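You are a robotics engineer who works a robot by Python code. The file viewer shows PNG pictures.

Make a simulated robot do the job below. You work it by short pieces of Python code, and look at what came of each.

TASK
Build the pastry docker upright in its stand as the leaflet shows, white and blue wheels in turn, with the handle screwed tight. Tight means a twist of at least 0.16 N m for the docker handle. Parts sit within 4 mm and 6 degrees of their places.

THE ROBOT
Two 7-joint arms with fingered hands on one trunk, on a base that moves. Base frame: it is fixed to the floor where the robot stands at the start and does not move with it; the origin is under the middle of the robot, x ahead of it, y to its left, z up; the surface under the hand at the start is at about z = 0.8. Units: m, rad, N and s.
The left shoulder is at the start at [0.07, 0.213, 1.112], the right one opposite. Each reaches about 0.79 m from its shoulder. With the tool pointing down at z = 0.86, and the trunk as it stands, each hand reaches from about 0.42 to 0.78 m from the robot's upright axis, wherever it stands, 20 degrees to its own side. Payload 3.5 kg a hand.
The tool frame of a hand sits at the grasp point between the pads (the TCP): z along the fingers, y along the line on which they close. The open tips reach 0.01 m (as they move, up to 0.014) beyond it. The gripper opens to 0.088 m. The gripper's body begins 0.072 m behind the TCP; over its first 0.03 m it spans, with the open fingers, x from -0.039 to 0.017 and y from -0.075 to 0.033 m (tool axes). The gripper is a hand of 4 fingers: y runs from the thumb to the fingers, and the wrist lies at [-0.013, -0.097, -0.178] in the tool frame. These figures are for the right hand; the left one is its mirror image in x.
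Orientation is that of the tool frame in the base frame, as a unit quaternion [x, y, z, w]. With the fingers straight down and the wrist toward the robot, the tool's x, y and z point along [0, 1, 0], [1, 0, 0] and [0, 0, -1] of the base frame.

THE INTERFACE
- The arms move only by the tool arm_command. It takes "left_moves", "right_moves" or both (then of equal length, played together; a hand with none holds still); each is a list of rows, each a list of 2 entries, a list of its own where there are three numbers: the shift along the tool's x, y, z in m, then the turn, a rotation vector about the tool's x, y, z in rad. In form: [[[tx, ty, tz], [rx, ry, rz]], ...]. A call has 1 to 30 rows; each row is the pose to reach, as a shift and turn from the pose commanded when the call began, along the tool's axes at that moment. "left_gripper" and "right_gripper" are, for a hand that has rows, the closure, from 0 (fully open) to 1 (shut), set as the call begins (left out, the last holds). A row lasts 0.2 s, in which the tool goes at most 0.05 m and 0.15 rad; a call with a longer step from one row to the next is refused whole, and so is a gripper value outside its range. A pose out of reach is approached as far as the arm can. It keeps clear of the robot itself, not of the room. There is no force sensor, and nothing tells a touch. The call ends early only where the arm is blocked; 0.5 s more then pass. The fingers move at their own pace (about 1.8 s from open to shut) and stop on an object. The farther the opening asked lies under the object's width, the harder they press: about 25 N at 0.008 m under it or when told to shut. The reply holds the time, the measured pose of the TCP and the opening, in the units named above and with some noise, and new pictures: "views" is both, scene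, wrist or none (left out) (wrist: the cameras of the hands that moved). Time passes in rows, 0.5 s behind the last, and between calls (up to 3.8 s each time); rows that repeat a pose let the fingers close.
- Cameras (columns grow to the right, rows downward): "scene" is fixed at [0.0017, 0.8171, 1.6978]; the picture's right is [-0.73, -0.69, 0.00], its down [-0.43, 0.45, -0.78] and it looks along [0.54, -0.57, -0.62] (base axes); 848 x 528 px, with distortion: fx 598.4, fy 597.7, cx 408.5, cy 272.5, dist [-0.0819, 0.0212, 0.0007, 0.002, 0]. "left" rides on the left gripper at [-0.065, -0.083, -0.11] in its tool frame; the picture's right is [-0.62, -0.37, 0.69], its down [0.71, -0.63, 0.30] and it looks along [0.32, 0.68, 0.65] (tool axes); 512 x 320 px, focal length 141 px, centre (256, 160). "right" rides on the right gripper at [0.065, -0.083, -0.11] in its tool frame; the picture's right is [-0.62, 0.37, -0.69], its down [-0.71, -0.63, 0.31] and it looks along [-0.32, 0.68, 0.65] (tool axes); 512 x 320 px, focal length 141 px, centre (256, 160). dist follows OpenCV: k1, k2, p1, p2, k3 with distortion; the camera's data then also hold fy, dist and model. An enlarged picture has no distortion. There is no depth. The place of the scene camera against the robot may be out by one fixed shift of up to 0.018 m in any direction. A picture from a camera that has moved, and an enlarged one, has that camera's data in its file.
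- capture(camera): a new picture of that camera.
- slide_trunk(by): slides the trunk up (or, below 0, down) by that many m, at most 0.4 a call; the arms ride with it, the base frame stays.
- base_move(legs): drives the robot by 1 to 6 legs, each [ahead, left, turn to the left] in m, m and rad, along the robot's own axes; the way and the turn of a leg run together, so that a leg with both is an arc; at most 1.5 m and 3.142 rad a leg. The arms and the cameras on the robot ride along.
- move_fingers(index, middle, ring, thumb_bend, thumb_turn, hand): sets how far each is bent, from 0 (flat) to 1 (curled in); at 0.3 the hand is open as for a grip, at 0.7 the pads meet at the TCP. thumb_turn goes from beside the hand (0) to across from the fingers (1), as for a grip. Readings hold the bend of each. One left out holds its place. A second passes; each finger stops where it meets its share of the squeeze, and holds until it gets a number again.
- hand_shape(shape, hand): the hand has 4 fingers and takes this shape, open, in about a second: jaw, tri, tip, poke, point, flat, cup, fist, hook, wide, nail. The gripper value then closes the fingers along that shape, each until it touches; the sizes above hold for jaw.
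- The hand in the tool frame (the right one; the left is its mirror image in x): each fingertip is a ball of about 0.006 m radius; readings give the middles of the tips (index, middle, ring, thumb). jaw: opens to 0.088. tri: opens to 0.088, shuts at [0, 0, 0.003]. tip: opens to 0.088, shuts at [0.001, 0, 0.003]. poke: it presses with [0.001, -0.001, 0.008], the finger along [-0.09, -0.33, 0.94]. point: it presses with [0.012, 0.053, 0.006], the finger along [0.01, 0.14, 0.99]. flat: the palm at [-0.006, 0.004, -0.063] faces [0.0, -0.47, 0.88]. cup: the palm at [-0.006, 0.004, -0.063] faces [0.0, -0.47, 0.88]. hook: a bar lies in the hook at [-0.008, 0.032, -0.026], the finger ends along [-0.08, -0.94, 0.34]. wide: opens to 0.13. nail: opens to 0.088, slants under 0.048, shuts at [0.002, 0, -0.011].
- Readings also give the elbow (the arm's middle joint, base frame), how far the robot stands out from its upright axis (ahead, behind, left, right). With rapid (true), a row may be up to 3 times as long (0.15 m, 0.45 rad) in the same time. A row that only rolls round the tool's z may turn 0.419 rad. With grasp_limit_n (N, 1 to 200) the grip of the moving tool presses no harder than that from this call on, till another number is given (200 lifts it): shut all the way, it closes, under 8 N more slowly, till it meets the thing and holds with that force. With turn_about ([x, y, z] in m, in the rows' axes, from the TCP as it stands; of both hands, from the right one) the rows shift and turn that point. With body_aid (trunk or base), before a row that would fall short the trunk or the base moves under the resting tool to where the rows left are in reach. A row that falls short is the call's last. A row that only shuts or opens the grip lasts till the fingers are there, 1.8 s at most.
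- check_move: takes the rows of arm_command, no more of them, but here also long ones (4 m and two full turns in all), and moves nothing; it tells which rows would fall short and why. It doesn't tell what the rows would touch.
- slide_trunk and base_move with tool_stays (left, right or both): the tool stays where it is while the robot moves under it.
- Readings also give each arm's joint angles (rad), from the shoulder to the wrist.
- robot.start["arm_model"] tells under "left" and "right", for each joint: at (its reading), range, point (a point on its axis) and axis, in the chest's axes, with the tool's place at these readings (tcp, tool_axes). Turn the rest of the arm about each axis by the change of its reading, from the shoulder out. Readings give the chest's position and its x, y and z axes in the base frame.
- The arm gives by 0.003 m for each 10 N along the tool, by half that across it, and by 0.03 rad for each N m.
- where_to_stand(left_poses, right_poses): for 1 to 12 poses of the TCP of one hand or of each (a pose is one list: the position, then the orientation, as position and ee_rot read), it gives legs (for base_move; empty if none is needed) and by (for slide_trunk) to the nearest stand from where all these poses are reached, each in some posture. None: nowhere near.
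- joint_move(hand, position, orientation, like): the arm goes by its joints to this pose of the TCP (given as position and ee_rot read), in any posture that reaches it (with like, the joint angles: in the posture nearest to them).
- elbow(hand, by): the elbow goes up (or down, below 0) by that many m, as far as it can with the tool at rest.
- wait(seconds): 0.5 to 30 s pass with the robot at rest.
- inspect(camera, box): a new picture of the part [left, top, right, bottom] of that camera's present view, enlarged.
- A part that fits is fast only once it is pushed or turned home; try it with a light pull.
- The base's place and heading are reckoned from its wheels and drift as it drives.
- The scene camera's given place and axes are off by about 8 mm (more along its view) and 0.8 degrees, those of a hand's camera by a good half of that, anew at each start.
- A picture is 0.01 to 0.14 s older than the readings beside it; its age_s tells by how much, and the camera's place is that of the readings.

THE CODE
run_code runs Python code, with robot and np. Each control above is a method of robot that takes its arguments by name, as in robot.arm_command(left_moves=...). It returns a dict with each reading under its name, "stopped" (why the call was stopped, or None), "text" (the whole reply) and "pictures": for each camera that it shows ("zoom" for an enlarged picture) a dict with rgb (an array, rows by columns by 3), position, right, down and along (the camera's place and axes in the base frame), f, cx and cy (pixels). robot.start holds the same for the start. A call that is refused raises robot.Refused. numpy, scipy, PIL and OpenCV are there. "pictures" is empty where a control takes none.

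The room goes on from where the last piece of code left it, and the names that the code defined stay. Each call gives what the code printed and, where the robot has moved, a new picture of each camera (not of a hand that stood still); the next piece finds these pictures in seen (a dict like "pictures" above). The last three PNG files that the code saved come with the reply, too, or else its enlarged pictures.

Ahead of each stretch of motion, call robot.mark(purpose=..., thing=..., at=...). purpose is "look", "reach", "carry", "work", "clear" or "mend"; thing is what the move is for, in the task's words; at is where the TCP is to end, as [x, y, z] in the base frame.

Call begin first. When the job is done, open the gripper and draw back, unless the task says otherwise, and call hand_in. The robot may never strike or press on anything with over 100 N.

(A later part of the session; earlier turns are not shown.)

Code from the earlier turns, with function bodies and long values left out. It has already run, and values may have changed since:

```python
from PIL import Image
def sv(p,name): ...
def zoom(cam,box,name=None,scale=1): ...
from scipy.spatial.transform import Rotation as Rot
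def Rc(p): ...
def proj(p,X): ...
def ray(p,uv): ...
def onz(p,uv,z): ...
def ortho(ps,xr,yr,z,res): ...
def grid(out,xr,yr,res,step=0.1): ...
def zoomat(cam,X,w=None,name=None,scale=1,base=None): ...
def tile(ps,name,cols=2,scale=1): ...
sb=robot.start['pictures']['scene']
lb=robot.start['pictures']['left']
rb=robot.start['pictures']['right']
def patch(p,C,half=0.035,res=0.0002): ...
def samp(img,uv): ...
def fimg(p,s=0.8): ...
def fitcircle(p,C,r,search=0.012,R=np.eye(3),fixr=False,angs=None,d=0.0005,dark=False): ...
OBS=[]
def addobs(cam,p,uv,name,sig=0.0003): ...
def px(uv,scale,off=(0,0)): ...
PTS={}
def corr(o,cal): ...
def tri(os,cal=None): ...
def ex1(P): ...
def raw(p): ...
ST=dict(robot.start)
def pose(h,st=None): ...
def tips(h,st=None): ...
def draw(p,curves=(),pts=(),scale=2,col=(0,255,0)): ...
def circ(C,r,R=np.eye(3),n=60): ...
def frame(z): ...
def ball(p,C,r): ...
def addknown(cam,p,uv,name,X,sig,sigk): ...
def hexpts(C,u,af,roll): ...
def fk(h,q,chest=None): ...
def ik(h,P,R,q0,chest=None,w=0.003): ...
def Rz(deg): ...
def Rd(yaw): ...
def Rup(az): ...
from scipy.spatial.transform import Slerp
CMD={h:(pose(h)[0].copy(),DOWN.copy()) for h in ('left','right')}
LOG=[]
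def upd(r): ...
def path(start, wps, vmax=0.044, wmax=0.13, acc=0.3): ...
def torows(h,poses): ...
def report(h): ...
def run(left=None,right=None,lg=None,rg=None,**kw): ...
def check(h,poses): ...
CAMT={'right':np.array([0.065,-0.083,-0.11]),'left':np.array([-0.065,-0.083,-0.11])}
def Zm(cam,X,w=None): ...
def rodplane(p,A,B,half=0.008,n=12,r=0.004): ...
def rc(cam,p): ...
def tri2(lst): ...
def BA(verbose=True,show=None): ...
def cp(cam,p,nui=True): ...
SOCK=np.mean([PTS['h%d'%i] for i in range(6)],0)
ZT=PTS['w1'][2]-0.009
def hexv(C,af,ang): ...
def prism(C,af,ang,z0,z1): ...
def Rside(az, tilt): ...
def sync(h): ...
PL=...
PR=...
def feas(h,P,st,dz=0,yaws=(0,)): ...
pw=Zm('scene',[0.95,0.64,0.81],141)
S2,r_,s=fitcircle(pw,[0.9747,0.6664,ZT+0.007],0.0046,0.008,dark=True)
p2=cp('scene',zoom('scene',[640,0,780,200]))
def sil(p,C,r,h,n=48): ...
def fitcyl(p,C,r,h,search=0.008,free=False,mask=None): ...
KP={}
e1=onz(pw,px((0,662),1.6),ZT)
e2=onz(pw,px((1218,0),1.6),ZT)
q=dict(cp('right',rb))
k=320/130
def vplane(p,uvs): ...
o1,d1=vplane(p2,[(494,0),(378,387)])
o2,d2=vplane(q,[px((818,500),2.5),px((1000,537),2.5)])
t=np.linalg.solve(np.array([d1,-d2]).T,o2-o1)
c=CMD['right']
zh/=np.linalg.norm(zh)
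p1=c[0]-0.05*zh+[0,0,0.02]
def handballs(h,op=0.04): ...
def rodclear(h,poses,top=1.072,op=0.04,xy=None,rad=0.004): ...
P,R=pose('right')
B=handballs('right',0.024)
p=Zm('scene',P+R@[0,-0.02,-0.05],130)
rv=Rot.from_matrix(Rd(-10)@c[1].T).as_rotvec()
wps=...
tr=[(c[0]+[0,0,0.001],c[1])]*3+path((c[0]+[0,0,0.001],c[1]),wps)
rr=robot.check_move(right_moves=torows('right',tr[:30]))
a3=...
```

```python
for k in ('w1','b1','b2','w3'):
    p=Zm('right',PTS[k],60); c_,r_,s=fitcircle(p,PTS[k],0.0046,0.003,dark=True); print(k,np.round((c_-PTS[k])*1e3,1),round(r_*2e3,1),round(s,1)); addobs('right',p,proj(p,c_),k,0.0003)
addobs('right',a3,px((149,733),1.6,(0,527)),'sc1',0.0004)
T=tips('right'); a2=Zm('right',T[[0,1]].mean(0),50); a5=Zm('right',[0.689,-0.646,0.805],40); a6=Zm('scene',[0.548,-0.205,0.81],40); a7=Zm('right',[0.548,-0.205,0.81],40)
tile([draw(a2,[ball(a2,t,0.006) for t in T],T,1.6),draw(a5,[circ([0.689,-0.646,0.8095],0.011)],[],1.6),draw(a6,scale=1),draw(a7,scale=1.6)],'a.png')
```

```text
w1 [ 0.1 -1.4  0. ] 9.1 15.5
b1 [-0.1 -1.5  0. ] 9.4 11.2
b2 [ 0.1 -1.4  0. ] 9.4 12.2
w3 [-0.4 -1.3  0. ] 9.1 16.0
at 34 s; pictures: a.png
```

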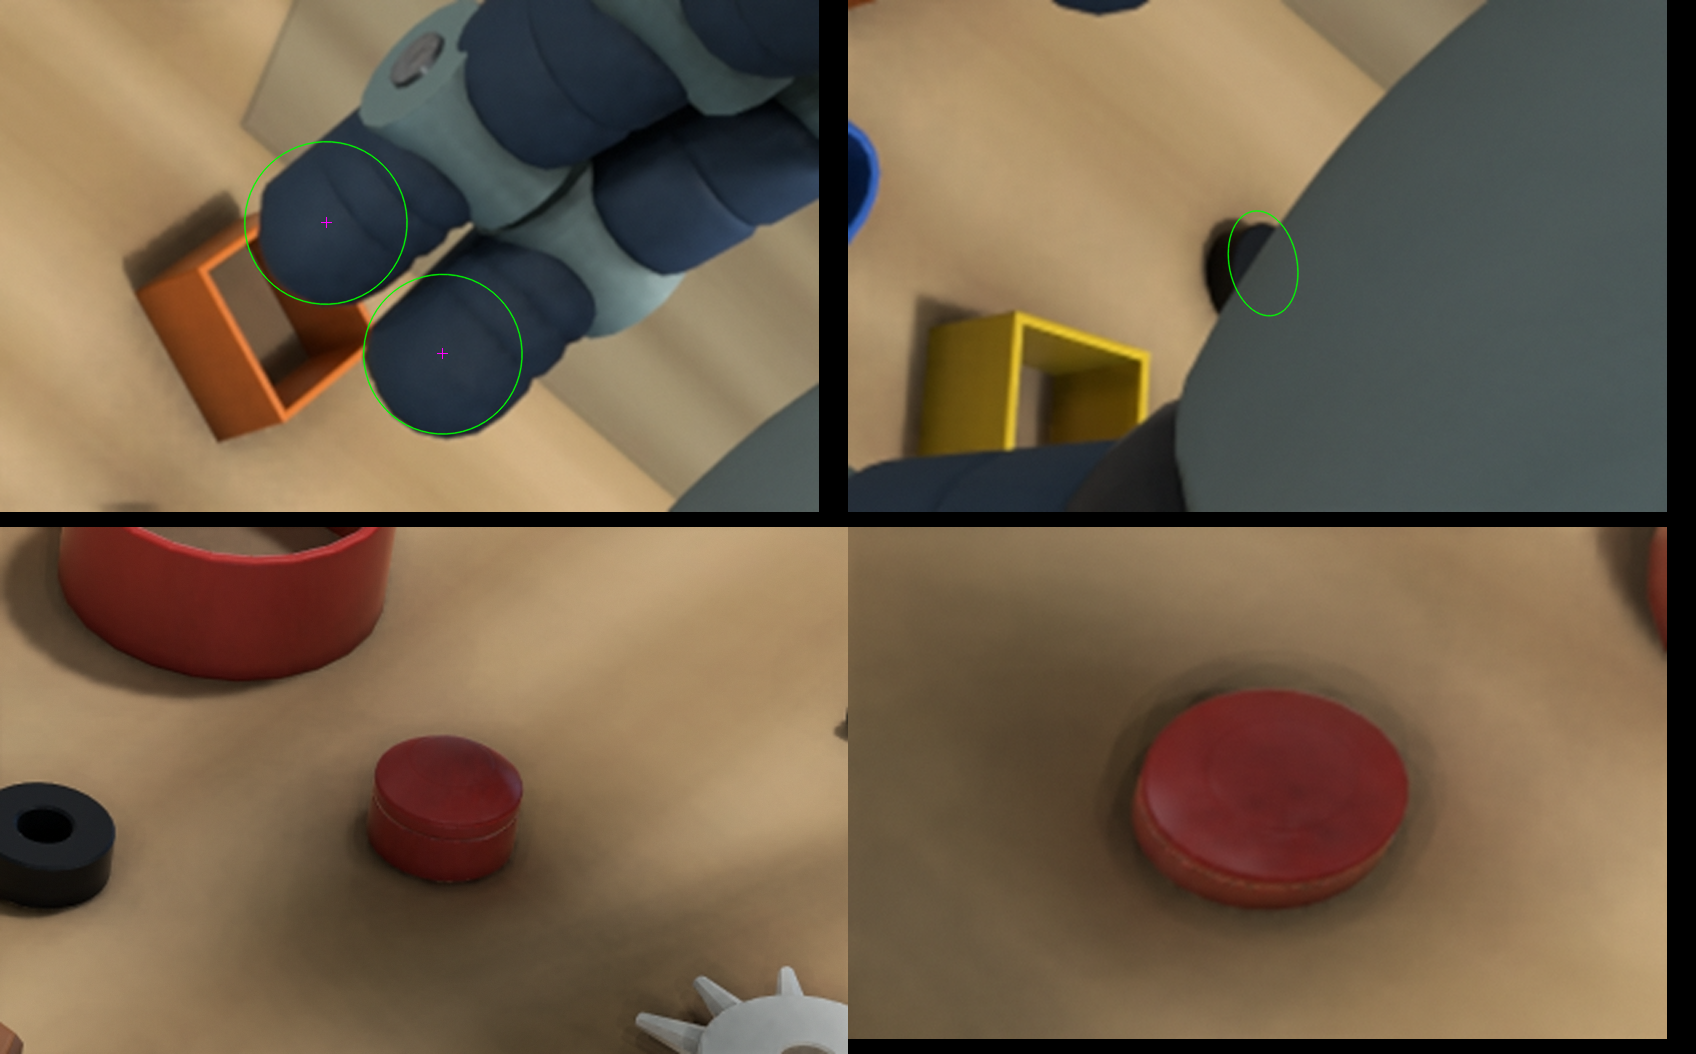

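```python
addknown('right',a2,px((339,224),1.6),'Rh0',T[0],0.0004,0.0006); addknown('right',a2,px((446,357),1.6),'Rh1',T[1],0.0004,0.0006)
BA(True,['w1','h0','s1'])
SOCK=np.mean([PTS['h%d'%i] for i in range(6)],0)
def rel(st,P,R):
    Q=Rz(-st[2]); return Q@(np.array(P,float)-[st[0],st[1],st[3]]),Q@R
def nat(h,st,P):
    s=np.array([st[0],st[1],0])+Rz(st[2])@[0.07,0.213 if h=='left' else -0.213,0]; return np.degrees(np.arctan2(P[1]-s[1],P[0]-s[0]))
def chk(h,st,seq):
    r=robot.check_move(**{h+'_moves':torows(h,[rel(st,P,R) for P,R in seq])}); return r['text'].split('\n')[0]
for st in ((0.03,-0.12,-5,0.0),(0.03,-0.12,-5,0.06),(0.05,-0.12,-8,0.06),(0.02,-0.15,0,0.06),(0.06,-0.14,-3,0.1)):
    print(st)
    for h,D_ in (('left',PL),('right',PR)):
        top=D_['top']; Rt=Rd(nat(h,st,top))
        for k,P in D_.items():
            if k in('k6','top','k4','k5'): continue
            Rp=Rd(nat(h,st,P)); P=np.array(P)
            seq=[(top,Rt),(P+[0,0,0.08*(k!='hd')],Rp),(P,Rp),(P+[0,0,0.08*(k!='hd')],Rp),(top,Rt),(np.array(top)-[0,0,0.05],Rt)]
            t=chk(h,st,seq)
            if 'every row' not in t: print('  ',h,k,t[:170])
```

```text
scene [-1.2 -2.  -3.2] [ 0.05 -0.27  0.32] sd [3.4 2.9 4.6] [0.12 0.14 0.12]
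left [-1.2  1.   5.7] [-0.42  0.25 -0.24] sd [0.8 0.9 1.1] [0.24 0.23 0.24]
right [ 2.4 -3.6 -3.4] [-0.16 -0.14  0.23] sd [0.7 0.6 1.2] [0.17 0.2  0.18]
w1 [ 0.4707 -0.184   0.8101] sd [1.  0.9 1.2] res [0.1 0.  0.1 0.1]
s1 [0.4821 0.149  0.8082] sd [1.4 1.5 1.4] res [0. 0.]
h0 [ 0.4995 -0.3073  0.8483] sd [1.1 1.  1.2] res [0.1 0.2 0. ]
pose left [0.4678 0.0454 1.2313] world mm [ 0.2 -0.6 -0.2] mrad [-2.7  2.6  1.4]
pose right [ 0.357  -0.2726  1.1281] world mm [-0.2  0.7  0.5] mrad [1.1 0.2 0.8]
pose right [ 0.6164 -0.2278  0.9629] world mm [0.  0.2 0.1] mrad [ 1.9  0.3 -1.9]
pose right [ 0.3925 -0.4134  1.0606] world mm [ 0.1 -0.7 -0.8] mrad [-2.1  0.5  0.5]
pose right [ 0.4111 -0.2561  1.2248] world mm [-0.1  0.3  0.3] mrad [ 1.3 -0.  -0.2]
cost 14.859581436252064
(0.03, -0.12, -5, 0.0)
   right k7 right hand would fall short: row 1, 2, 3 (row 1: the arm would meet the robot's body; short by 0.105 m and 0.192 rad; another posture of the arm reaches the last pose; wi
   right w3 right hand would fall short: row 1, 2 (row 1: the arm would meet the robot's body; short by 0.105 m and 0.192 rad; another posture of the arm reaches the last pose; with 
   right b3 right hand would fall short: row 1, 2, 3, 4, 5, 6 (row 1: the arm would meet the robot's body; short by 0.105 m and 0.192 rad; another posture of the arm reaches the last
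   right w1 right hand would fall short: row 1, 2, 3, 4, 5, 6 (row 1: the arm would meet the robot's body; short by 0.105 m and 0.192 rad; another posture of the arm reaches the last
   right hd right hand would fall short: row 1, 2, 3, 4, 5, 6 (row 1: the arm would meet the robot's body; short by 0.105 m and 0.192 rad; another posture of the arm reaches the last
(0.03, -0.12, -5, 0.06)
   right k7 right hand would fall short: row 1, 3, 4 (row 1: the arm would meet the robot's body; short by 0.078 m and 0.14 rad; another posture of the arm reaches the last pose; wit
   right w3 right hand would fall short: row 1 (row 1: the arm would meet the robot's body; short by 0.078 m and 0.14 rad; another posture of the arm reaches the last pose; with body
   right b3 right hand would fall short: row 1, 2, 3, 4, 5 (row 1: the arm would meet the robot's body; short by 0.078 m and 0.14 rad; another posture of the arm reaches the last pos
   right w1 right hand would fall short: row 1, 2 (row 1: the arm would meet the robot's body; short by 0.078 m and 0.14 rad; another posture of the arm reaches the last pose; with b
   right hd right hand would fall short: row 1, 2, 3, 4, 5 (row 1: the arm would meet the robot's body; short by 0.078 m and 0.14 rad; another posture of the arm reaches the last pos
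(0.05, -0.12, -8, 0.06)
   right k7 right hand would fall short: row 1, 3 (row 1: the arm would meet the robot's body; short by 0.119 m and 0.209 rad; another posture of the arm reaches the last pose; with 
   right w3 right hand would fall short: row 1, 2 (row 1: the arm would meet the robot's body; short by 0.119 m and 0.209 rad; another posture of the arm reaches the last pose; with 
   right b3 right hand would fall short: row 1, 2, 3, 4, 5, 6 (row 1: the arm would meet the robot's body; short by 0.119 m and 0.209 rad; another posture of the arm reaches the last
   right w1 right hand would fall short: row 1, 2 (row 1: the arm would meet the robot's body; short by 0.119 m and 0.209 rad; another posture of the arm reaches the last pose; with 
   right hd right hand would fall short: row 1, 2, 3, 4, 5, 6 (row 1: the arm would meet the robot's body; short by 0.119 m and 0.209 rad; another posture of the arm reaches the last
(0.02, -0.15, 0, 0.06)
   right k7 right hand would fall short: row 1 (row 1: the arm would meet the robot's body; short by 0.076 m and 0.14 rad; another posture of the arm reaches the last pose; with body
   right w3 right hand would fall short: row 1 (row 1: the arm would meet the robot's body; short by 0.076 m and 0.14 rad; another posture of the arm reaches the last pose; with body
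   right b3 right hand would fall short: row 1, 2, 3 (row 1: the arm would meet the robot's body; short by 0.076 m and 0.14 rad; another posture of the arm reaches the last pose; wit
   right w1 right hand would fall short: row 1, 2 (row 1: the arm would meet the robot's body; short by 0.076 m and 0.14 rad; another posture of the arm reaches the last pose; with b
   right hd right hand would fall short: row 1, 2, 3, 4, 5 (row 1: the arm would meet the robot's body; short by 0.076 m and 0.14 rad; another posture of the arm reaches the last pos
(0.06, -0.14, -3, 0.1)
   right k7 right hand would fall short: row 1, 5 (row 1: the arm would meet the robot's body; short by 0.109 m and 0.175 rad; another posture of the arm reaches the last pose; with 
   right w3 right hand would fall short: row 1 (row 1: the arm would meet the robot's body; short by 0.109 m and 0.175 rad; another posture of the arm reaches the last pose; with bod
   right b3 right hand would fall short: row 1, 2, 3 (row 1: the arm would meet the robot's body; short by 0.109 m and 0.175 rad; another posture of the arm reaches the last pose; wi
   right w1 right hand would fall short: row 1, 2 (row 1: the arm would meet the robot's body; short by 0.109 m and 0.175 rad; another posture of the arm reaches the last pose; with 
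   right hd right hand would fall short: row 1, 2, 3, 4, 5 (row 1: the arm would meet the robot's body; short by 0.109 m and 0.175 rad; another posture of the arm reaches the last po
at 34 s; pictures: scene
```

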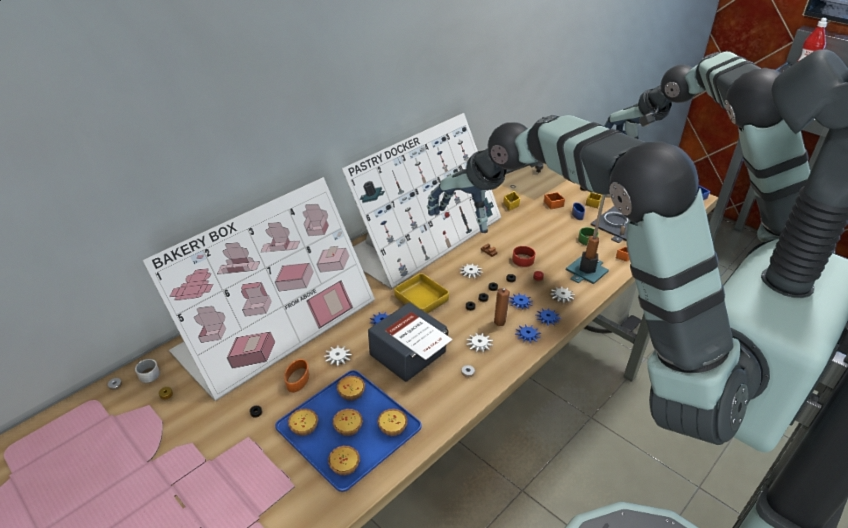

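```python
def chk(h,st,seq,pre=()):
    r=robot.check_move(**{h+'_moves':torows(h,list(pre)+[rel(st,P,R) for P,R in seq])}); return r['text'].split('\n')[0]
pre=[(np.array([0.66,-0.33,0.85]),Rd(0)),(np.array([0.5,0.0,0.85]),Rd(25))]
print(chk('right',(0,0,0,0),[],pre))
for st in ((0.03,-0.12,-5,0.0),(0.03,-0.12,-5,0.06),(0.02,-0.15,0,0.06),(0.04,-0.13,0,0.06),(0.06,-0.14,-3,0.1),(0.0,-0.10,0,0.03),(0.05,-0.09,0,0.03)):
    print(st)
    for h,D_ in (('left',PL),('right',PR)):
        top=D_['top']; Rt=Rd(nat(h,st,top))
        for k,P in D_.items():
            if k in('k6','top','k4','k5'): continue
            Rp=Rd(nat(h,st,P)); P=np.array(P)
            seq=[(top,Rt),(P+[0,0,0.08*(k!='hd')],Rp),(P,Rp),(P+[0,0,0.08*(k!='hd')],Rp),(top,Rt),(np.array(top)-[0,0,0.05],Rt)]
            t=chk(h,st,seq,pre if h=='right' else ())
            if 'every row' not in t: print('  ',h,k,t[28:130])
```

```text
every row is in reach
(0.03, -0.12, -5, 0.0)
   right k7  row 5 (row 5: the arm is stretched; short by 0.03 m and 0.0 rad; another posture of the arm reaches t
(0.03, -0.12, -5, 0.06)
   right k7  row 5, 6 (row 5: the arm is stretched; short by 0.081 m and 0.0 rad; another posture of the arm reach
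(0.02, -0.15, 0, 0.06)
   right k7  row 5 (row 5: the arm is stretched; short by 0.011 m and 0.0 rad; another posture of the arm reaches 
(0.04, -0.13, 0, 0.06)
(0.06, -0.14, -3, 0.1)
(0.0, -0.1, 0, 0.03)
   right k7  row 4, 5, 6 (row 4: the arm is stretched; short by 0.024 m and 0.017 rad; another posture of the arm 
(0.05, -0.09, 0, 0.03)
at 34 s; pictures: scene
```

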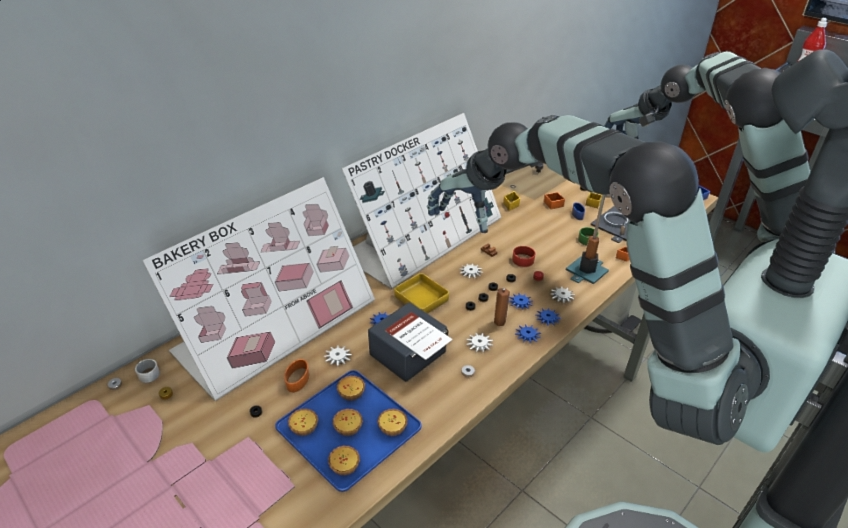

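```python
sbc=cp('scene',sb)
print('leg foot',onz(sbc,(630,379),0.0))
lbc=cp('left',lb)
print('leaflet top left',tri2([(sbc,(143,260)),(lbc,(188,137))]) ,'top right',tri2([(sbc,(324,178)),(lbc,(222,99))]))
print('docker leaflet top left',tri2([(sbc,(343,167)),(lbc,(234,84))]))
stT=(0.26,0.45,0,0)
S2=fitcircle(cp('scene',pw),S2,0.0046,0.002,dark=True)[0]; print(S2)
print(chk('left',stT,[((0.86,0.68,1.03),Rd(0)),((0.95,0.665,0.86),Rd(0)),((0.97,0.662,0.81),Rd(0))]))
for via in ((0.72,0.25,1.0),(0.74,0.2,0.95),(0.76,0.12,0.95)):
    print(chk('right',stT,[(via,Rd(5)),((0.70,0.46,0.9),Rd(30)),((0.708,0.503,0.81),Rd(35))]))
```

```text
leg foot [ 0.4389 -0.8359  0.    ]
leaflet top left (array([1.1675, 0.4541, 0.971 ]), [56.17, 56.17]) top right (array([0.921 , 0.122 , 1.0682]), [2.09, 2.09])
docker leaflet top left (array([0.9242, 0.0643, 1.0657]), [2.35, 2.35])
[0.9723 0.6623 0.8081]
every row is in reach
every row is in reach
every row is in reach
every row is in reach
at 34 s; pictures: scene
```

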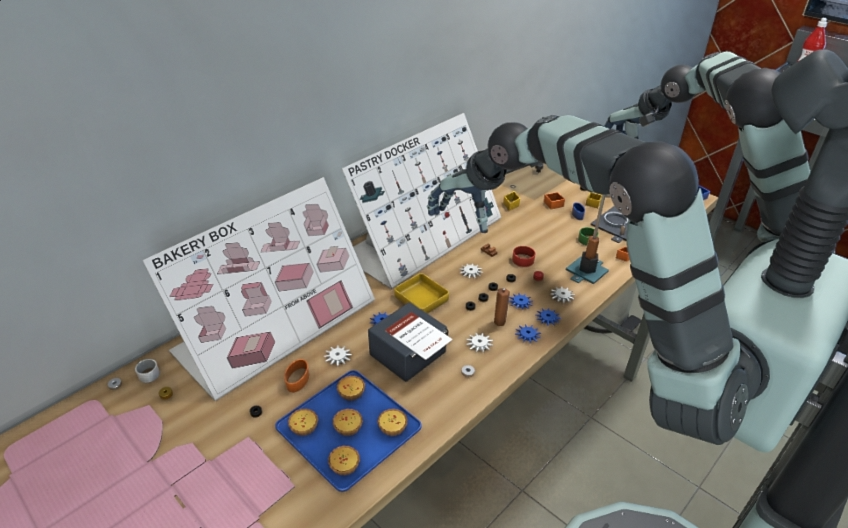

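```python
def baseT():
    x,y,th=ST['robot x, y, heading']; return np.array([x,y,0]),Rz(np.degrees(th))
def drive(legs):
    b0,Q0=baseT(); r=robot.base_move(legs=legs); upd(r); b1,Q1=baseT()
    for h in CMD: CMD[h]=(pose(h)[0].copy(),Q1@Q0.T@CMD[h][1])
    print(r['stopped'],ST['robot x, y, heading'],ST['stands out'])
    for h in CMD: report(h)
    return r
robot.mark(purpose='reach',thing='far steel washer and far black spacer',at=[0.9723,0.6623,0.811])
r=drive([[0.26,0.45,0.0]])
```

```text
None [0.2611, 0.4473, -0.001] [0.616, 0.265, 0.292, 0.376]
left t 37.6 pos [0.813  0.5576 1.1205] err mm [0. 0. 0.] rot mrad [-1.4  4.2 -2.4] w 0.0878 chest z 1.1105
  q [2.789, 0.101, 0.506, 1.662, 0.543, -0.492, -0.065] tips [[-0.0052, 0.0489, 0.0017], [0.009, 0.0496, 0.0033], [0.0228, 0.0499, 0.0003], [-0.0003, -0.0497, 0.0014]]
right t 37.6 pos [0.7423 0.1119 1.115 ] err mm [0. 0. 0.] rot mrad [-2.8  0.2 -0.6] w 0.0367 chest z 1.1105
  q [2.744, -0.326, -0.949, 1.902, -0.892, -0.342, 0.155] tips [[0.0073, 0.0251, 0.0037], [-0.0067, 0.0246, 0.0035], [-0.0209, -0.0058, -0.0473], [-0.0008, -0.0264, 0.0031]]
at 38 s; pictures: scene, right, left
```

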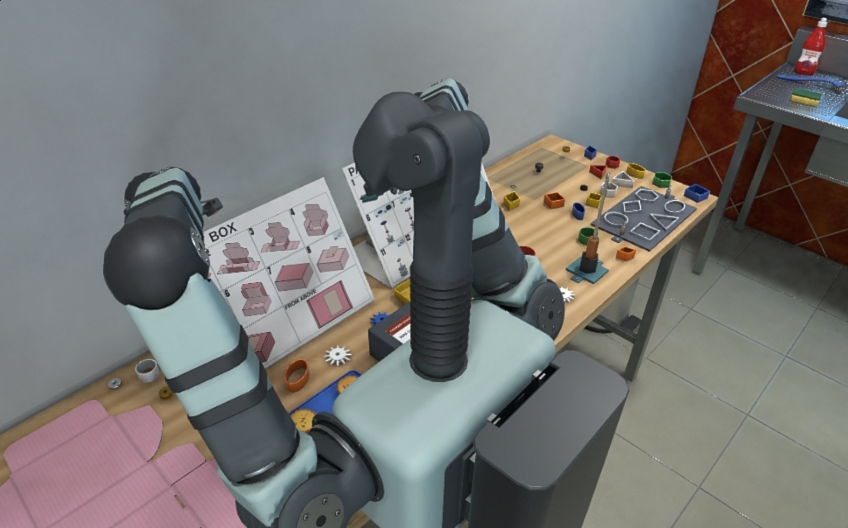

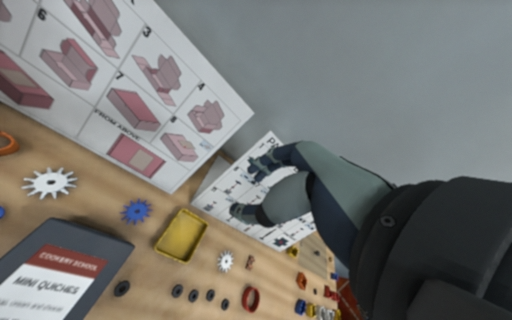

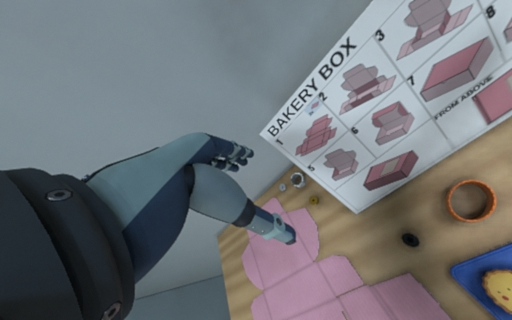

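```python
ZT=0.8006
pt=Zm('scene',[SOCK[0],SOCK[1],1.066],40); pk=Zm('scene',[0.689,-0.646,0.805],60)
f=fitcyl(pk,[0.689,-0.646,0.8094],0.0113,0.0083); KP['k7']=f[0]; print('k7',f)
p=Zm('left',S2,60); c_,r_,s=fitcircle(p,S2,0.0046,0.012,dark=True); print('s2',c_,c_-S2,r_); S2L=c_
p6=Zm('left',KP['k6'],70); f=fitcyl(p6,KP['k6'],0.0113,0.0083,0.012); print('k6',f,f[0]-KP['k6']); K6L=f[0]
for k in ('w4','w3'):
    q=Zm('right',PTS[k],70); c_,r_,s=fitcircle(q,PTS[k],0.0046,0.012,dark=True); print(k,c_-PTS[k],r_)
q=Zm('right',[0.717,0.162,0.81],70); c_,r_,s=fitcircle(q,[0.717,0.162,0.8101],0.0046,0.012,dark=True); print('b4',c_,r_); B4T=c_
q=Zm('right',[0.59,0.1,0.81],70); f=fitcyl(q,[0.59,0.1,0.8094],0.0113,0.0083,0.012); print('k5',f); K5T=f[0]
pwall=cp('left',zoom('left',[130,240,258,320]))
tile([draw(pt,[],[[SOCK[0],SOCK[1],1.0712]],1),draw(p,[circ(S2L,0.013)],[],1.6),draw(p6,[circ(K6L,0.011)],[],1.6),draw(pwall,[[[1.011+0.0258*(y-0.662),y,0] for y in (1.2,2.5)]],[],1.6)],'a.png')
```

```text
k7 (array([ 0.6879, -0.649 ,  0.8094]), np.float64(0.011418335812577276), 0.0083, np.float64(14.481186350776277))
s2 [0.972  0.6691 0.8081] [-0.0002  0.0068  0.    ] 0.004537565108019445
k6 (array([0.7079, 0.509 , 0.8097]), np.float64(0.011272650088604966), 0.0083, np.float64(8.744219478348198)) [-0.0001  0.0063  0.    ]
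w4 [-0.0009  0.0045  0.    ] 0.004640896119354344
w3 [-0.0011  0.0045  0.    ] 0.004557941318034229
b4 [0.7126 0.1666 0.8101] 0.004807971460336265
k5 (array([0.5902, 0.1038, 0.8094]), np.float64(0.011754957572892761), 0.0083, np.float64(9.630294861243819))
at 38 s; pictures: a.png
```

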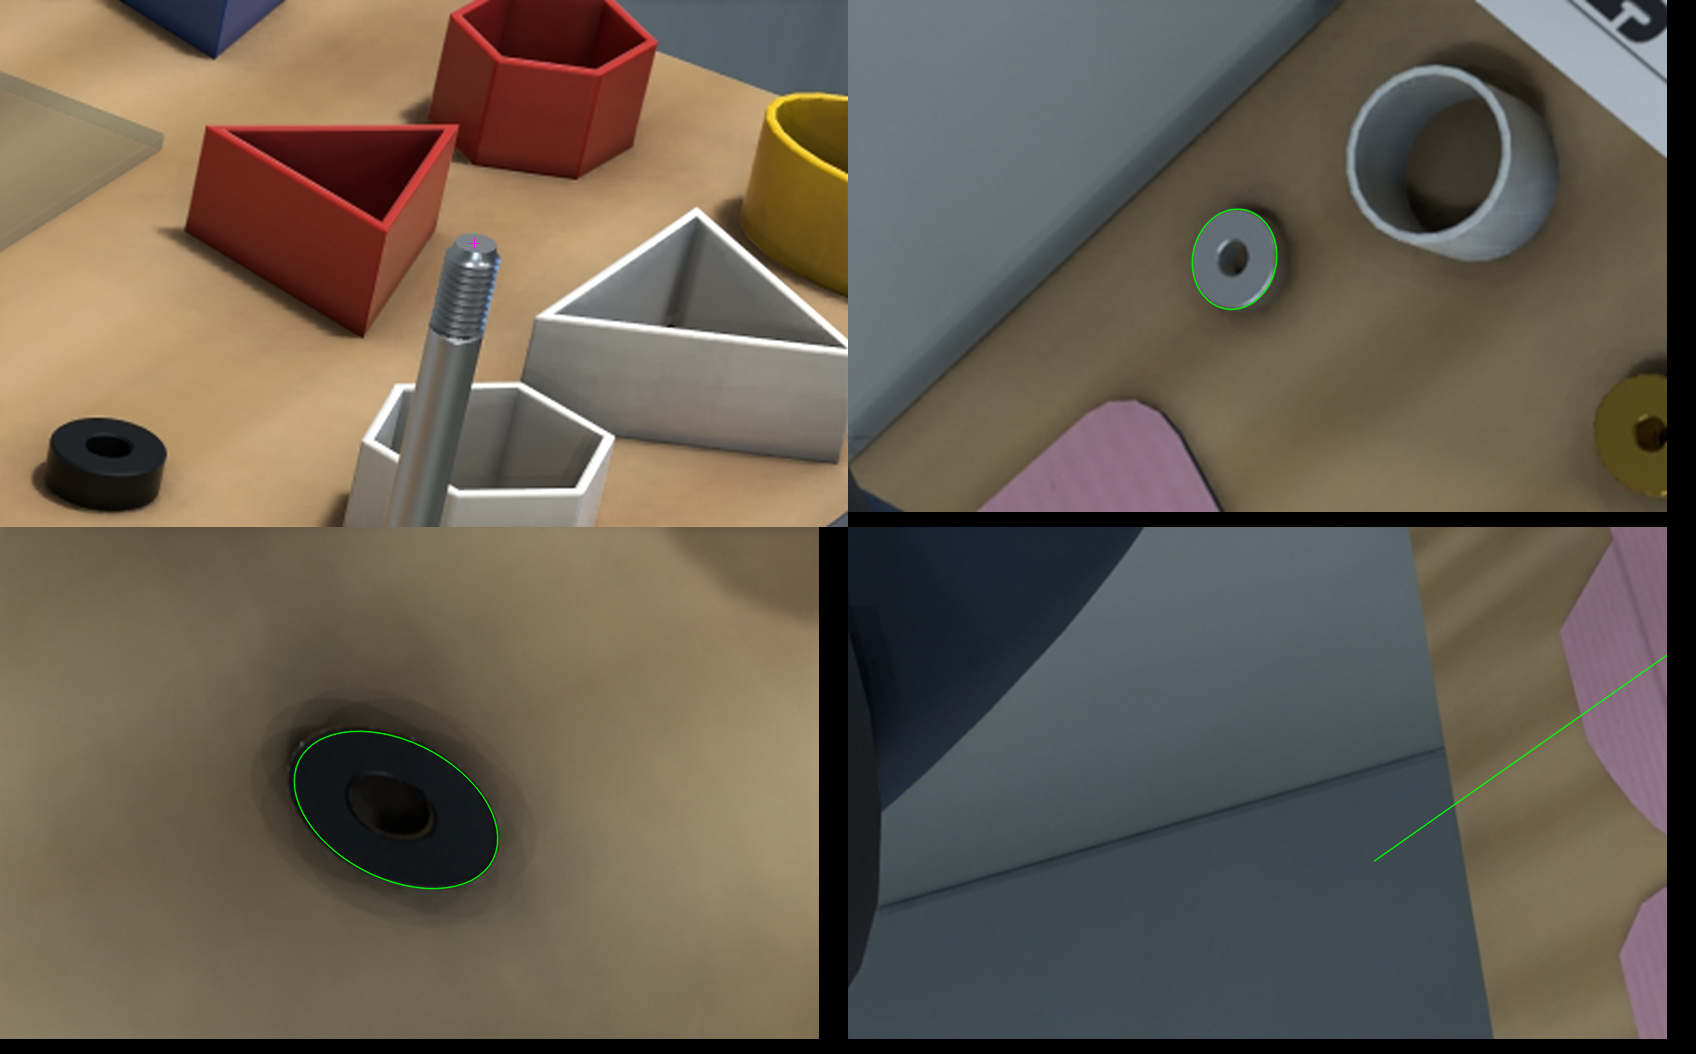

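```python
o1,d1=vplane(pwall,[px((880,908),1.6,(848,527)),px((1444,746),1.6,(848,527))])
q=dict(cp('left',lb)); k=320/150; q['f']=140.8*k; q['cx']=256+(256-220)*k; q['cy']=160+(160-245)*k
o2,d2=vplane(q,[px((252,558),2.5),px((403,527),2.5)])
t=np.linalg.solve(np.array([d1,-d2]).T,o2-o1); cw=o1+t[0]*d1; print('corner',cw,'wall x at the washer',cw[0]-(cw[1]-0.665)*0.0258, cw[0]-(cw[1]-0.665)*0.03)
# line through the two corners
for yy in (-2.0,-2.2,-2.4,-2.6):
    xx=0.0017+(0.817-yy)*np.tan(np.radians(90-72.945)); print(yy,xx,xx+(cw[0]-xx)*(0.665-yy)/(cw[1]-yy), np.degrees(np.arctan2(cw[0]-xx,cw[1]-yy)))
print('edge',onz(p,px((850,461),1.6,(848,0)),ZT),onz(p,px((1346,0),1.6,(848,0)),ZT))
```

```text
[np.float64(76.96371870915459), np.float64(76.83983727388276)]
[np.float64(72.23725726733251), np.float64(72.17924723260933)]
corner [1.0418 1.8248] wall x at the washer 1.0118711858100062 1.0069999236797251
-2.0 0.8659010825212831 0.9884573954372233 2.633026511836936
-2.2 0.9272572119157654 1.0087886635775642 1.6300689890777735
-2.4 0.9886133413102475 1.027194997887183 0.7211906500986285
-2.6 1.0499694707047298 1.0439374167061908 -0.10585324431748017
edge [1.0155 0.814  0.8006] [1.0089 0.6048 0.8006]
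at 38 s; pictures: none, as the robot has not moved
```

```python
r=robot.hand_shape(shape='tri',hand='left'); upd(r)
for h in CMD: sync(h)
RL=Rd(-1.5); RR_=Rd(35)
HL=S2L+RL@[0,-0.018,0]; HL[2]=0.84
HR=np.array([K6L[0],K6L[1]-0.001,0.84])
tl=path(CMD['left'],[dict(p=[0.85,0.675,1.06],R=RL,r=0.07),dict(p=[0.945,0.672,0.89],r=0.04),dict(p=HL,v=0.02)])
trr=path(CMD['right'],[dict(p=[0.72,0.25,1.0],R=Rd(8),r=0.08),dict(p=[0.705,0.48,0.9],R=RR_,r=0.05),dict(p=HR,v=0.025)])
print(len(tl),len(trr))
def resample(tr,start,n):
    Ps=np.array([start[0]]+[p for p,R in tr]); sl=Slerp(np.arange(len(Ps)),Rot.from_matrix([start[1]]+[R for p,R in tr]))
    ts=np.linspace(0,len(tr),n+1)[1:]
    return [(np.array([np.interp(t,np.arange(len(Ps)),Ps[:,k]) for k in range(3)]),sl(t).as_matrix()) for t in ts]
n=max(len(tl),len(trr)); tl=resample(tl,CMD['left'],n); trr=resample(trr,CMD['right'],n)
rr=robot.check_move(left_moves=torows('left',tl),right_moves=torows('right',trr)); print(rr['text'])
if 'short' not in rr['text']:
    robot.mark(purpose='reach',thing='far steel washer and far black spacer',at=[HL[0],HL[1],0.81])
    r=run(left=tl,right=trr,lg=0.32)
    TL=tips('left'); TR=tips('right')
    a1=Zm('left',(S2L+TL[[0,1,3]].mean(0))/2,130); a2=Zm('right',(K6L+TR[[0,1,3]].mean(0))/2,100); a3=Zm('scene',S2+[0,0,0.03],141)
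    tile([draw(a1,[circ(S2L,0.013)]+[ball(a1,t,0.006) for t in TL],[],1.6),draw(a2,[circ(K6L,0.011)]+[ball(a2,t,0.006) for t in TR],[],1.6),draw(a3,[ball(a3,t-[0,0.0065,0],0.006) for t in TL],[],1)],'a.png')
```

```text
12 15
every row is in reach
left fingertips at the last pose, as now bent (base frame): [[1.001, 0.662, 0.838], [1.002, 0.676, 0.837], [0.947, 0.691, 0.882], [0.902, 0.672, 0.839]]
right fingertips at the last pose, as now bent (base frame): [[0.725, 0.528, 0.836], [0.732, 0.516, 0.835], [0.715, 0.487, 0.886], [0.687, 0.493, 0.836]]
left t 42.7 pos [0.9516 0.6712 0.8416] err mm [-2.5  1.6  1.6] rot mrad [-2.8  0.   0.7] w 0.0614 chest z 1.1129
  q [1.939, 0.206, 0.302, 1.117, 0.22, -0.169, -0.339] tips [[-0.007, 0.036, 0.0042], [0.0069, 0.0363, 0.0028], [0.0214, -0.0059, -0.0473], [0.0005, -0.0367, 0.0022]]
right t 42.7 pos [0.7073 0.5083 0.839 ] err mm [-0.6  0.3 -1. ] rot mrad [-1.8 -3.5 -3.2] w 0.0367 chest z 1.1129
  q [2.246, -0.201, 0.639, 1.951, 0.29, 0.33, -0.171] tips [[0.0073, 0.0251, 0.0037], [-0.0067, 0.0246, 0.0035], [-0.0209, -0.0058, -0.0473], [-0.0008, -0.0264, 0.0031]]
at 43 s; pictures: scene, right, left, a.png
```

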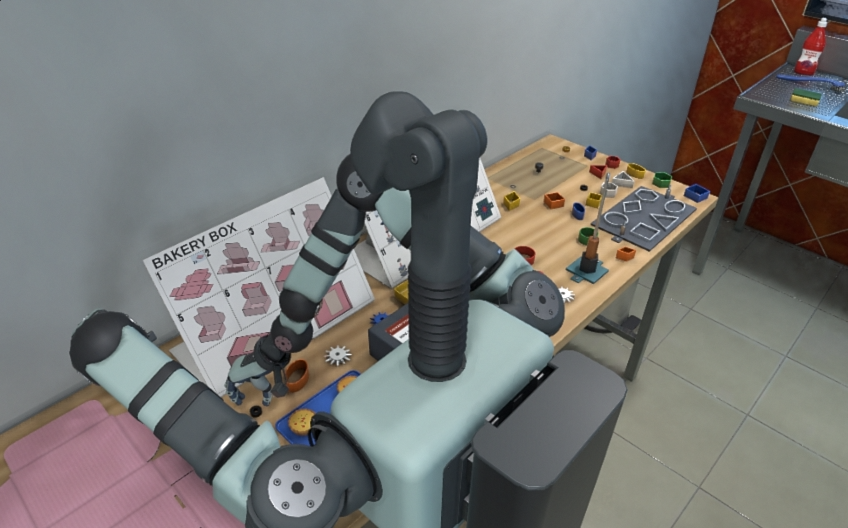

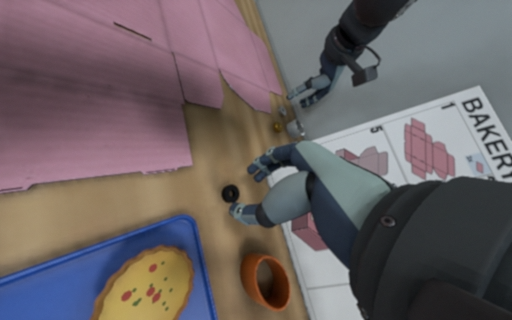

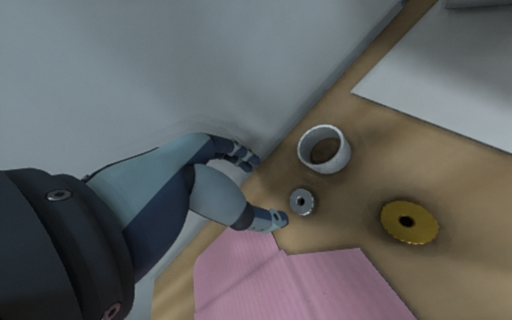

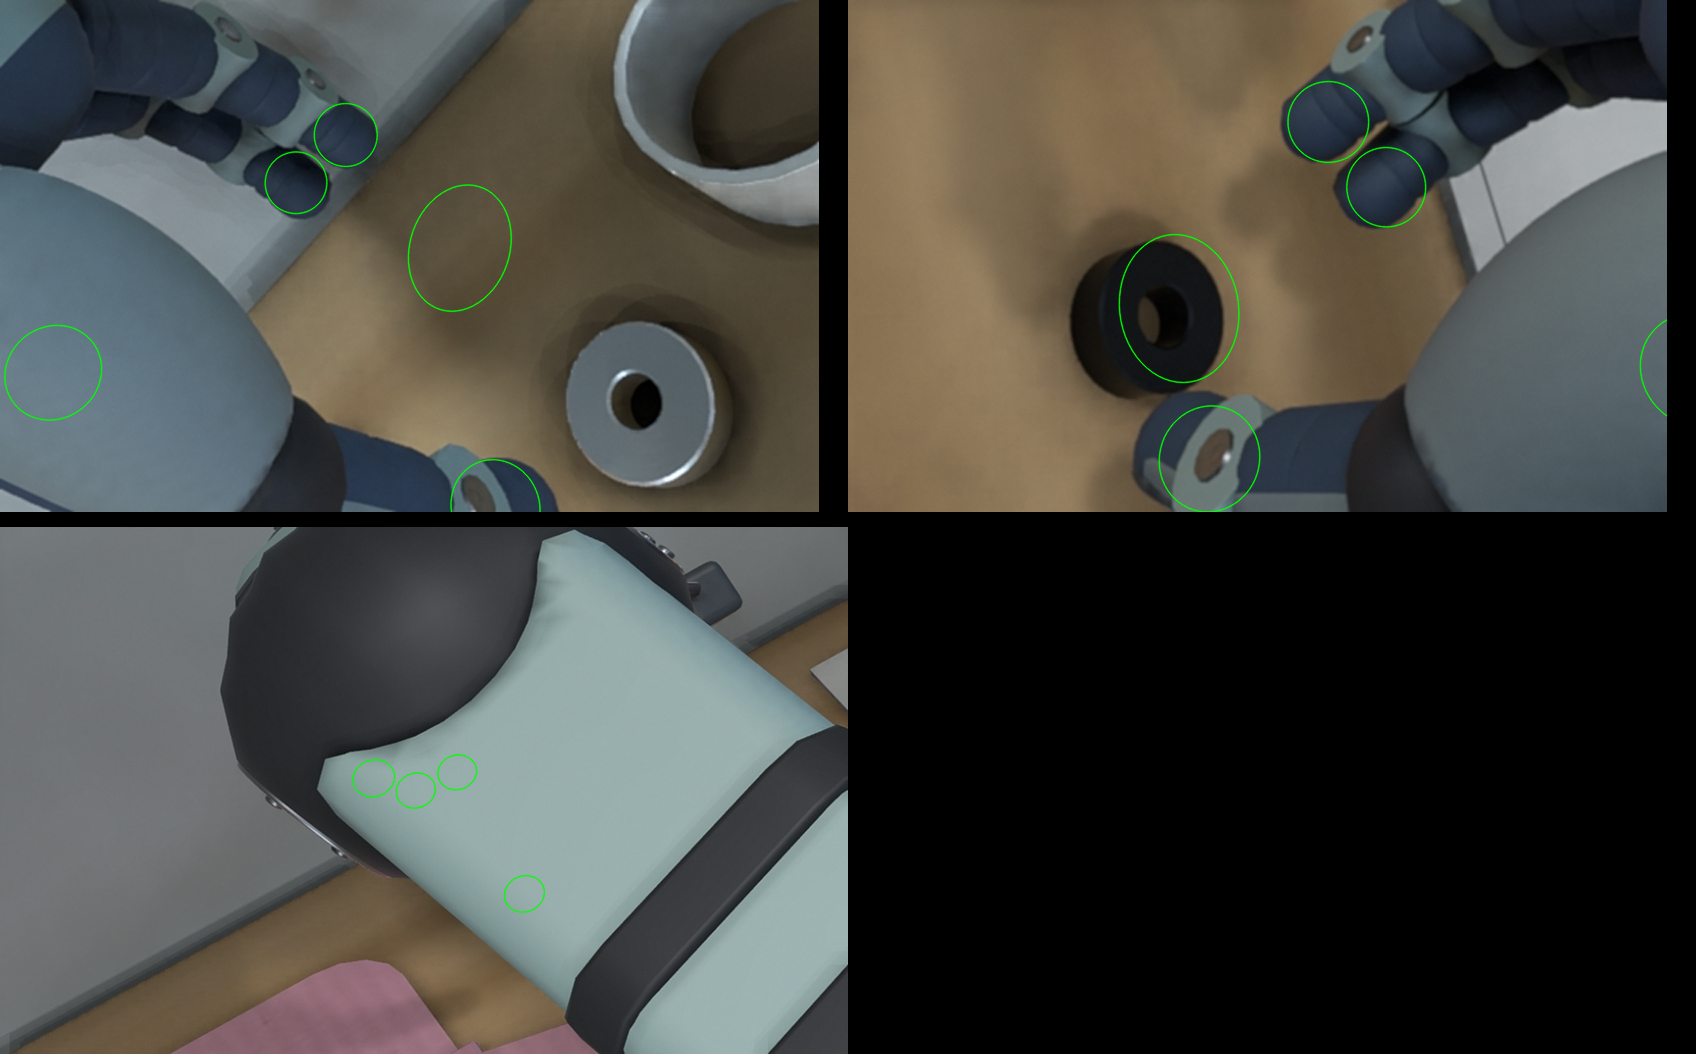

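```python
bl=cp('left',robot.capture(camera='left')['pictures']['left']); br=cp('right',robot.capture(camera='right')['pictures']['right'])
print(S2L,bl['position'])
print('washer',onz(bl,(302,201),0.808),onz(br,(283,111),0.808))
print('cutter',onz(bl,(320,145),0.826),'brass',onz(bl,(406,221),0.81),onz(br,(277,127),0.81))
print(r['text'])
a1=Zm('right',[0.95,0.65,0.84],85); a2=Zm('left',[0.95,0.65,0.81],220)
Image.fromarray(draw(a1,[circ(S2L,0.013),circ([0.9473,0.606,0.826],0.021)]+[ball(a1,t,0.006) for t in TL],[],2.5)).save('a.png')
Image.fromarray(draw(a2,[circ(S2L,0.013),circ([0.9473,0.606,0.826],0.021),[[1.0155,0.814,0.8006],[1.0089,0.6048,0.8006]]],[],2.5)).save('b.png')
```

```text
[0.972  0.6691 0.8081] [0.8702 0.6108 0.9476]
washer [0.9248 0.6567 0.808 ] [0.9198 0.6553 0.808 ]
cutter [0.9447 0.6046 0.826 ] brass [0.8709 0.608  0.81  ] [0.8611 0.6069 0.81  ]
time_s: 42.7
left_position: [0.9516, 0.6712, 0.8416]
left_ee_rot: [0.716, 0.698, -0.001, 0.001]
left_gripper_width: 0.0614
left_shape: tri
left_bend: [0.43, 0.43, 0.95, 0.42, 0.99]
left_fingertips: [[-0.007, 0.036, 0.0042], [0.0069, 0.0363, 0.0028], [0.0214, -0.0059, -0.0473], [0.0005, -0.0367, 0.0022]]
left_joint angles: [1.939, 0.206, 0.302, 1.117, 0.22, -0.169, -0.339]
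left_elbow: [0.6122, 0.7126, 1.1867]
right_position: [0.7073, 0.5083, 0.839]
right_ee_rot: [0.463, 0.886, 0.0, 0.002]
right_gripper_width: 0.0367
right_shape: tri
right_bend: [0.53, 0.53, 0.95, 0.54, 1.0]
right_fingertips: [[0.0073, 0.0251, 0.0037], [-0.0067, 0.0246, 0.0035], [-0.0209, -0.0058, -0.0473], [-0.0008, -0.0264, 0.0031]]
right_joint angles: [2.246, -0.201, 0.639, 1.951, 0.29, 0.33, -0.171]
right_elbow: [0.5663, 0.3121, 1.2725]
left joints allow a turn about the tool's z of: [0.873, -1.047]
right joints allow a turn about the tool's z of: [0.175, -2.618]
trunk travel left (down, up): [-0.675, 0.165]
robot x, y, heading: [0.2611, 0.4474, -0.001]
stands out: [0.751, 0.265, 0.329, 0.275]
chest position: [0.2642, 0.447, 1.1129]
chest axes: [[1.0, -0.0004, -0.0037], [0.0004, 1.0, -0.0008], [0.0037, 0.0008, 1.0]]
at 43 s; pictures: a.png, b.png
```

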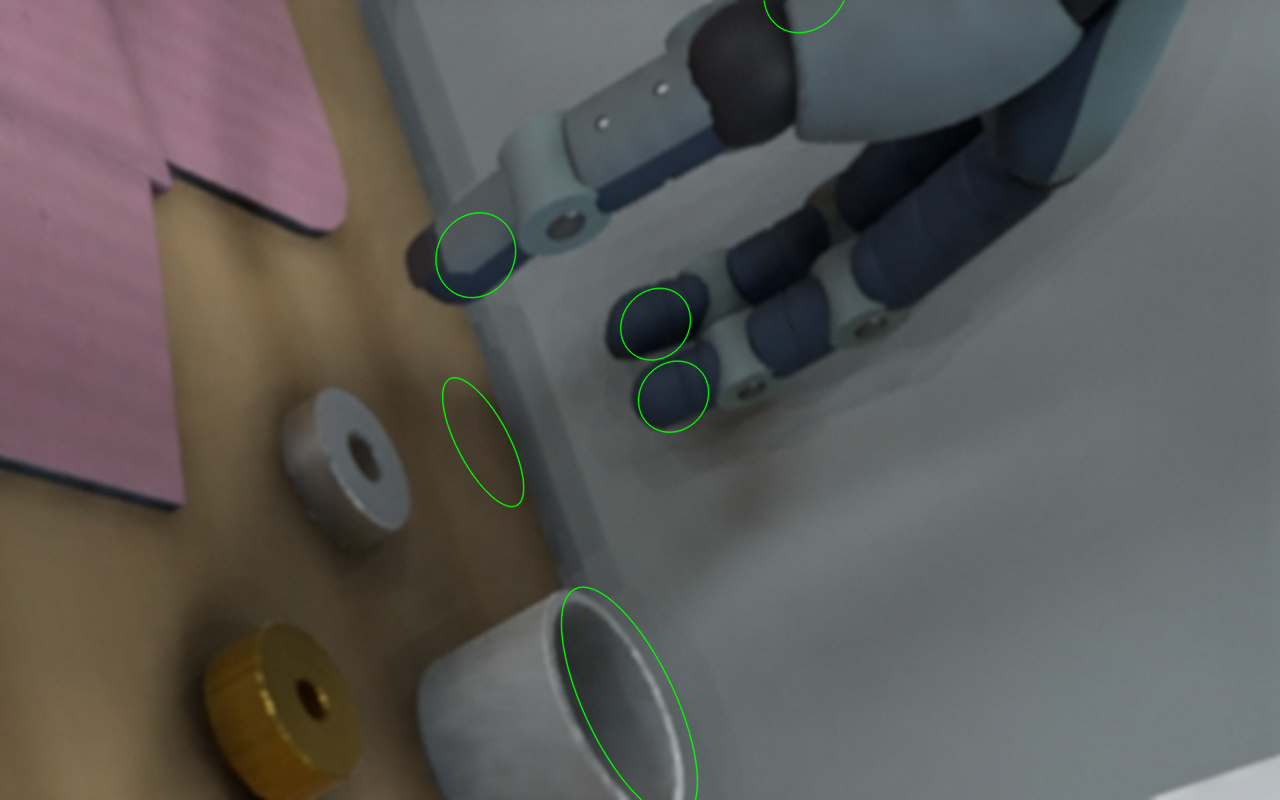

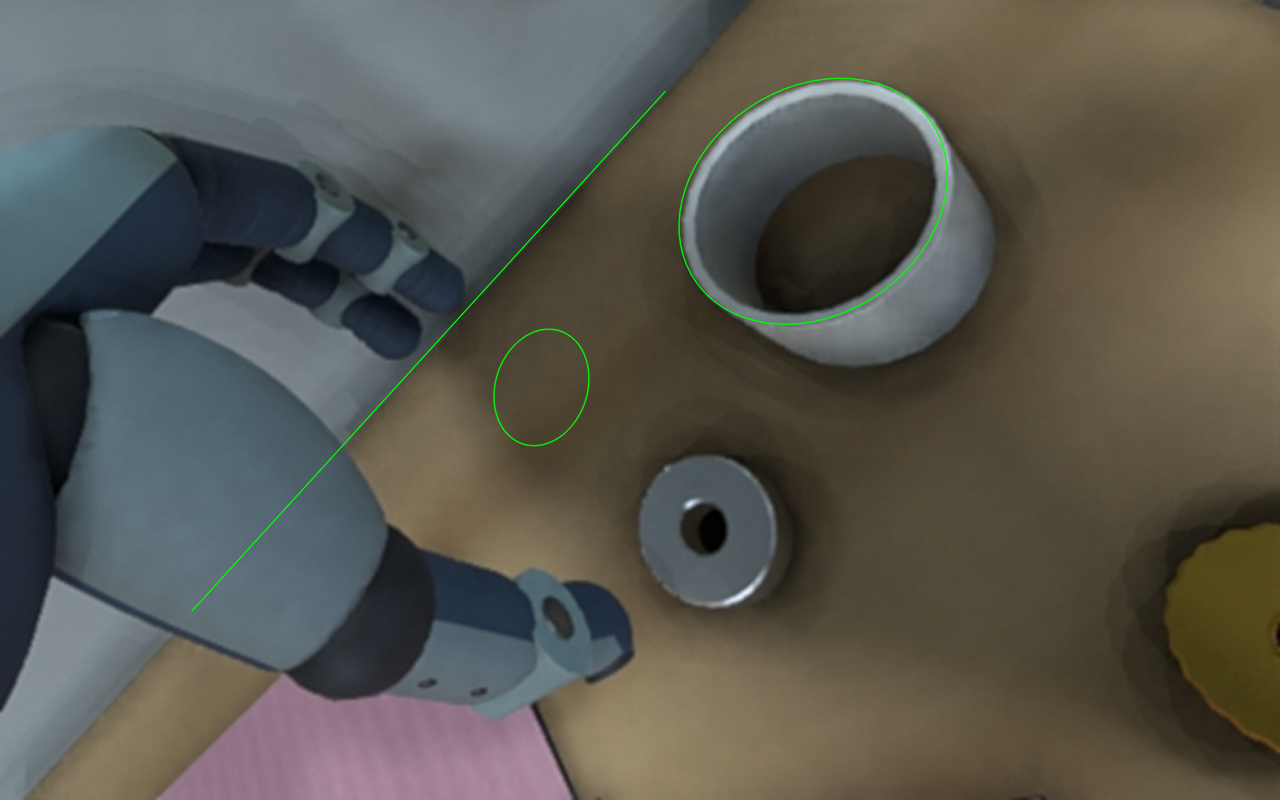

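```python
def camintool(h,b,st=None):
    b=raw(b); p,R=pose(h,st); return R.T@(b['position']-p), R.T@Rc(b)
t0,M0=camintool('right',rb,robot.start); t0l,M0l=camintool('left',lb,robot.start)
print('start',t0,t0l)
for h,b,M in (('right',br,M0),('left',bl,M0l)):
    t,M1=camintool(h,b); print(h,t,np.round(Rot.from_matrix(M1@M.T).as_rotvec()*1e3,1))
# earlier right poses
for o in {tuple(o['pos']):o for o in OBS if o['cam']=='right'}.values():
    best=min((l for l in LOG+[robot.start] if 'right_position' in l),key=lambda l:np.linalg.norm(pose('right',l)[0]+pose('right',l)[1]@CAMT['right']-o['pos']))
    p,R=pose('right',best); print(o['pos'],R.T@(o['pos']-p),np.round(Rot.from_matrix(R.T@o['R']@M0.T).as_rotvec()*1e3,1))
for i in range(3): print(robot.capture(camera='right')['pictures']['right']['position'])
p=Zm('left',[0.925,0.657,0.808],70); c_,r_,s=fitcircle(p,[0.925,0.657,0.8081],0.0046,0.006,dark=True); print('s2 bore',c_,r_); c2,r2,s=fitcircle(p,c_,0.0127,0.001); print(c2,r2)
p2=Zm('right',[0.922,0.656,0.808],40); c3,r3,s=fitcircle(p2,[0.92,0.655,0.8081],0.0046,0.008,dark=True); print(c3,r3,tri2([(p,proj(p,c_)),(p2,proj(p2,c3))]))
p6b=Zm('right',K6L,60); f=fitcyl(p6b,K6L,0.0113,0.0083,0.005); print('k6',f, fitcircle(p6b,f[0],0.0046,0.002))
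p7=Zm('scene',KP['k6']+[0,0,0.015],70)
tile([draw(p,[circ(c_,r_),circ(c2,r2)],[],1.6),draw(p6b,[circ(f[0],f[1]),circ(f[0],0.0046),circ(f[0]-[0,0,0.0083],f[1])],[],1.6),draw(p7,[ball(p7,t-[-0.0005,0.0055,0],0.006) for t in TR]+[circ(KP['k6'],0.011)],[],1)],'a.png')
```

```text
start [ 0.0659 -0.0823 -0.111 ] [-0.0664 -0.083  -0.1098]
right [ 0.0663 -0.0836 -0.1105] [-0.7 -0.4 -2.7]
left [-0.0661 -0.0835 -0.109 ] [0.9 0.3 1. ]
[ 0.357  -0.2726  1.1281] [ 0.066  -0.0826 -0.1106] [ 0.  -2.8  0. ]
[ 0.6164 -0.2278  0.9629] [ 0.0647 -0.083  -0.1108] [ 0.3 -3.1 -5.7]
[ 0.3925 -0.4134  1.0606] [ 0.0667 -0.0824 -0.1095] [ 0.  -1.6 -2.9]
[ 0.4111 -0.2561  1.2248] [ 0.0649 -0.0826 -0.1113] [-1.  -0.2 -2.8]
[0.6004 0.5152 0.9491]
[0.6004 0.5152 0.9491]
[0.6004 0.5152 0.9491]
s2 bore [0.9251 0.658  0.8081] 0.004356969354385403
[0.925  0.6579 0.8081] 0.01291165046942475
[0.9215 0.6574 0.8081] 0.004362332921624837 (array([0.9258, 0.6589, 0.8061]), [0.29, 0.29])
k6 (array([0.7044, 0.5087, 0.8097]), np.float64(0.01120468717982342), 0.0083, np.float64(14.560878905799314)) (array([0.7044, 0.5086, 0.8097]), np.float64(0.004514662327433542), np.float64(5.662911420267406))
at 43 s; pictures: a.png
```

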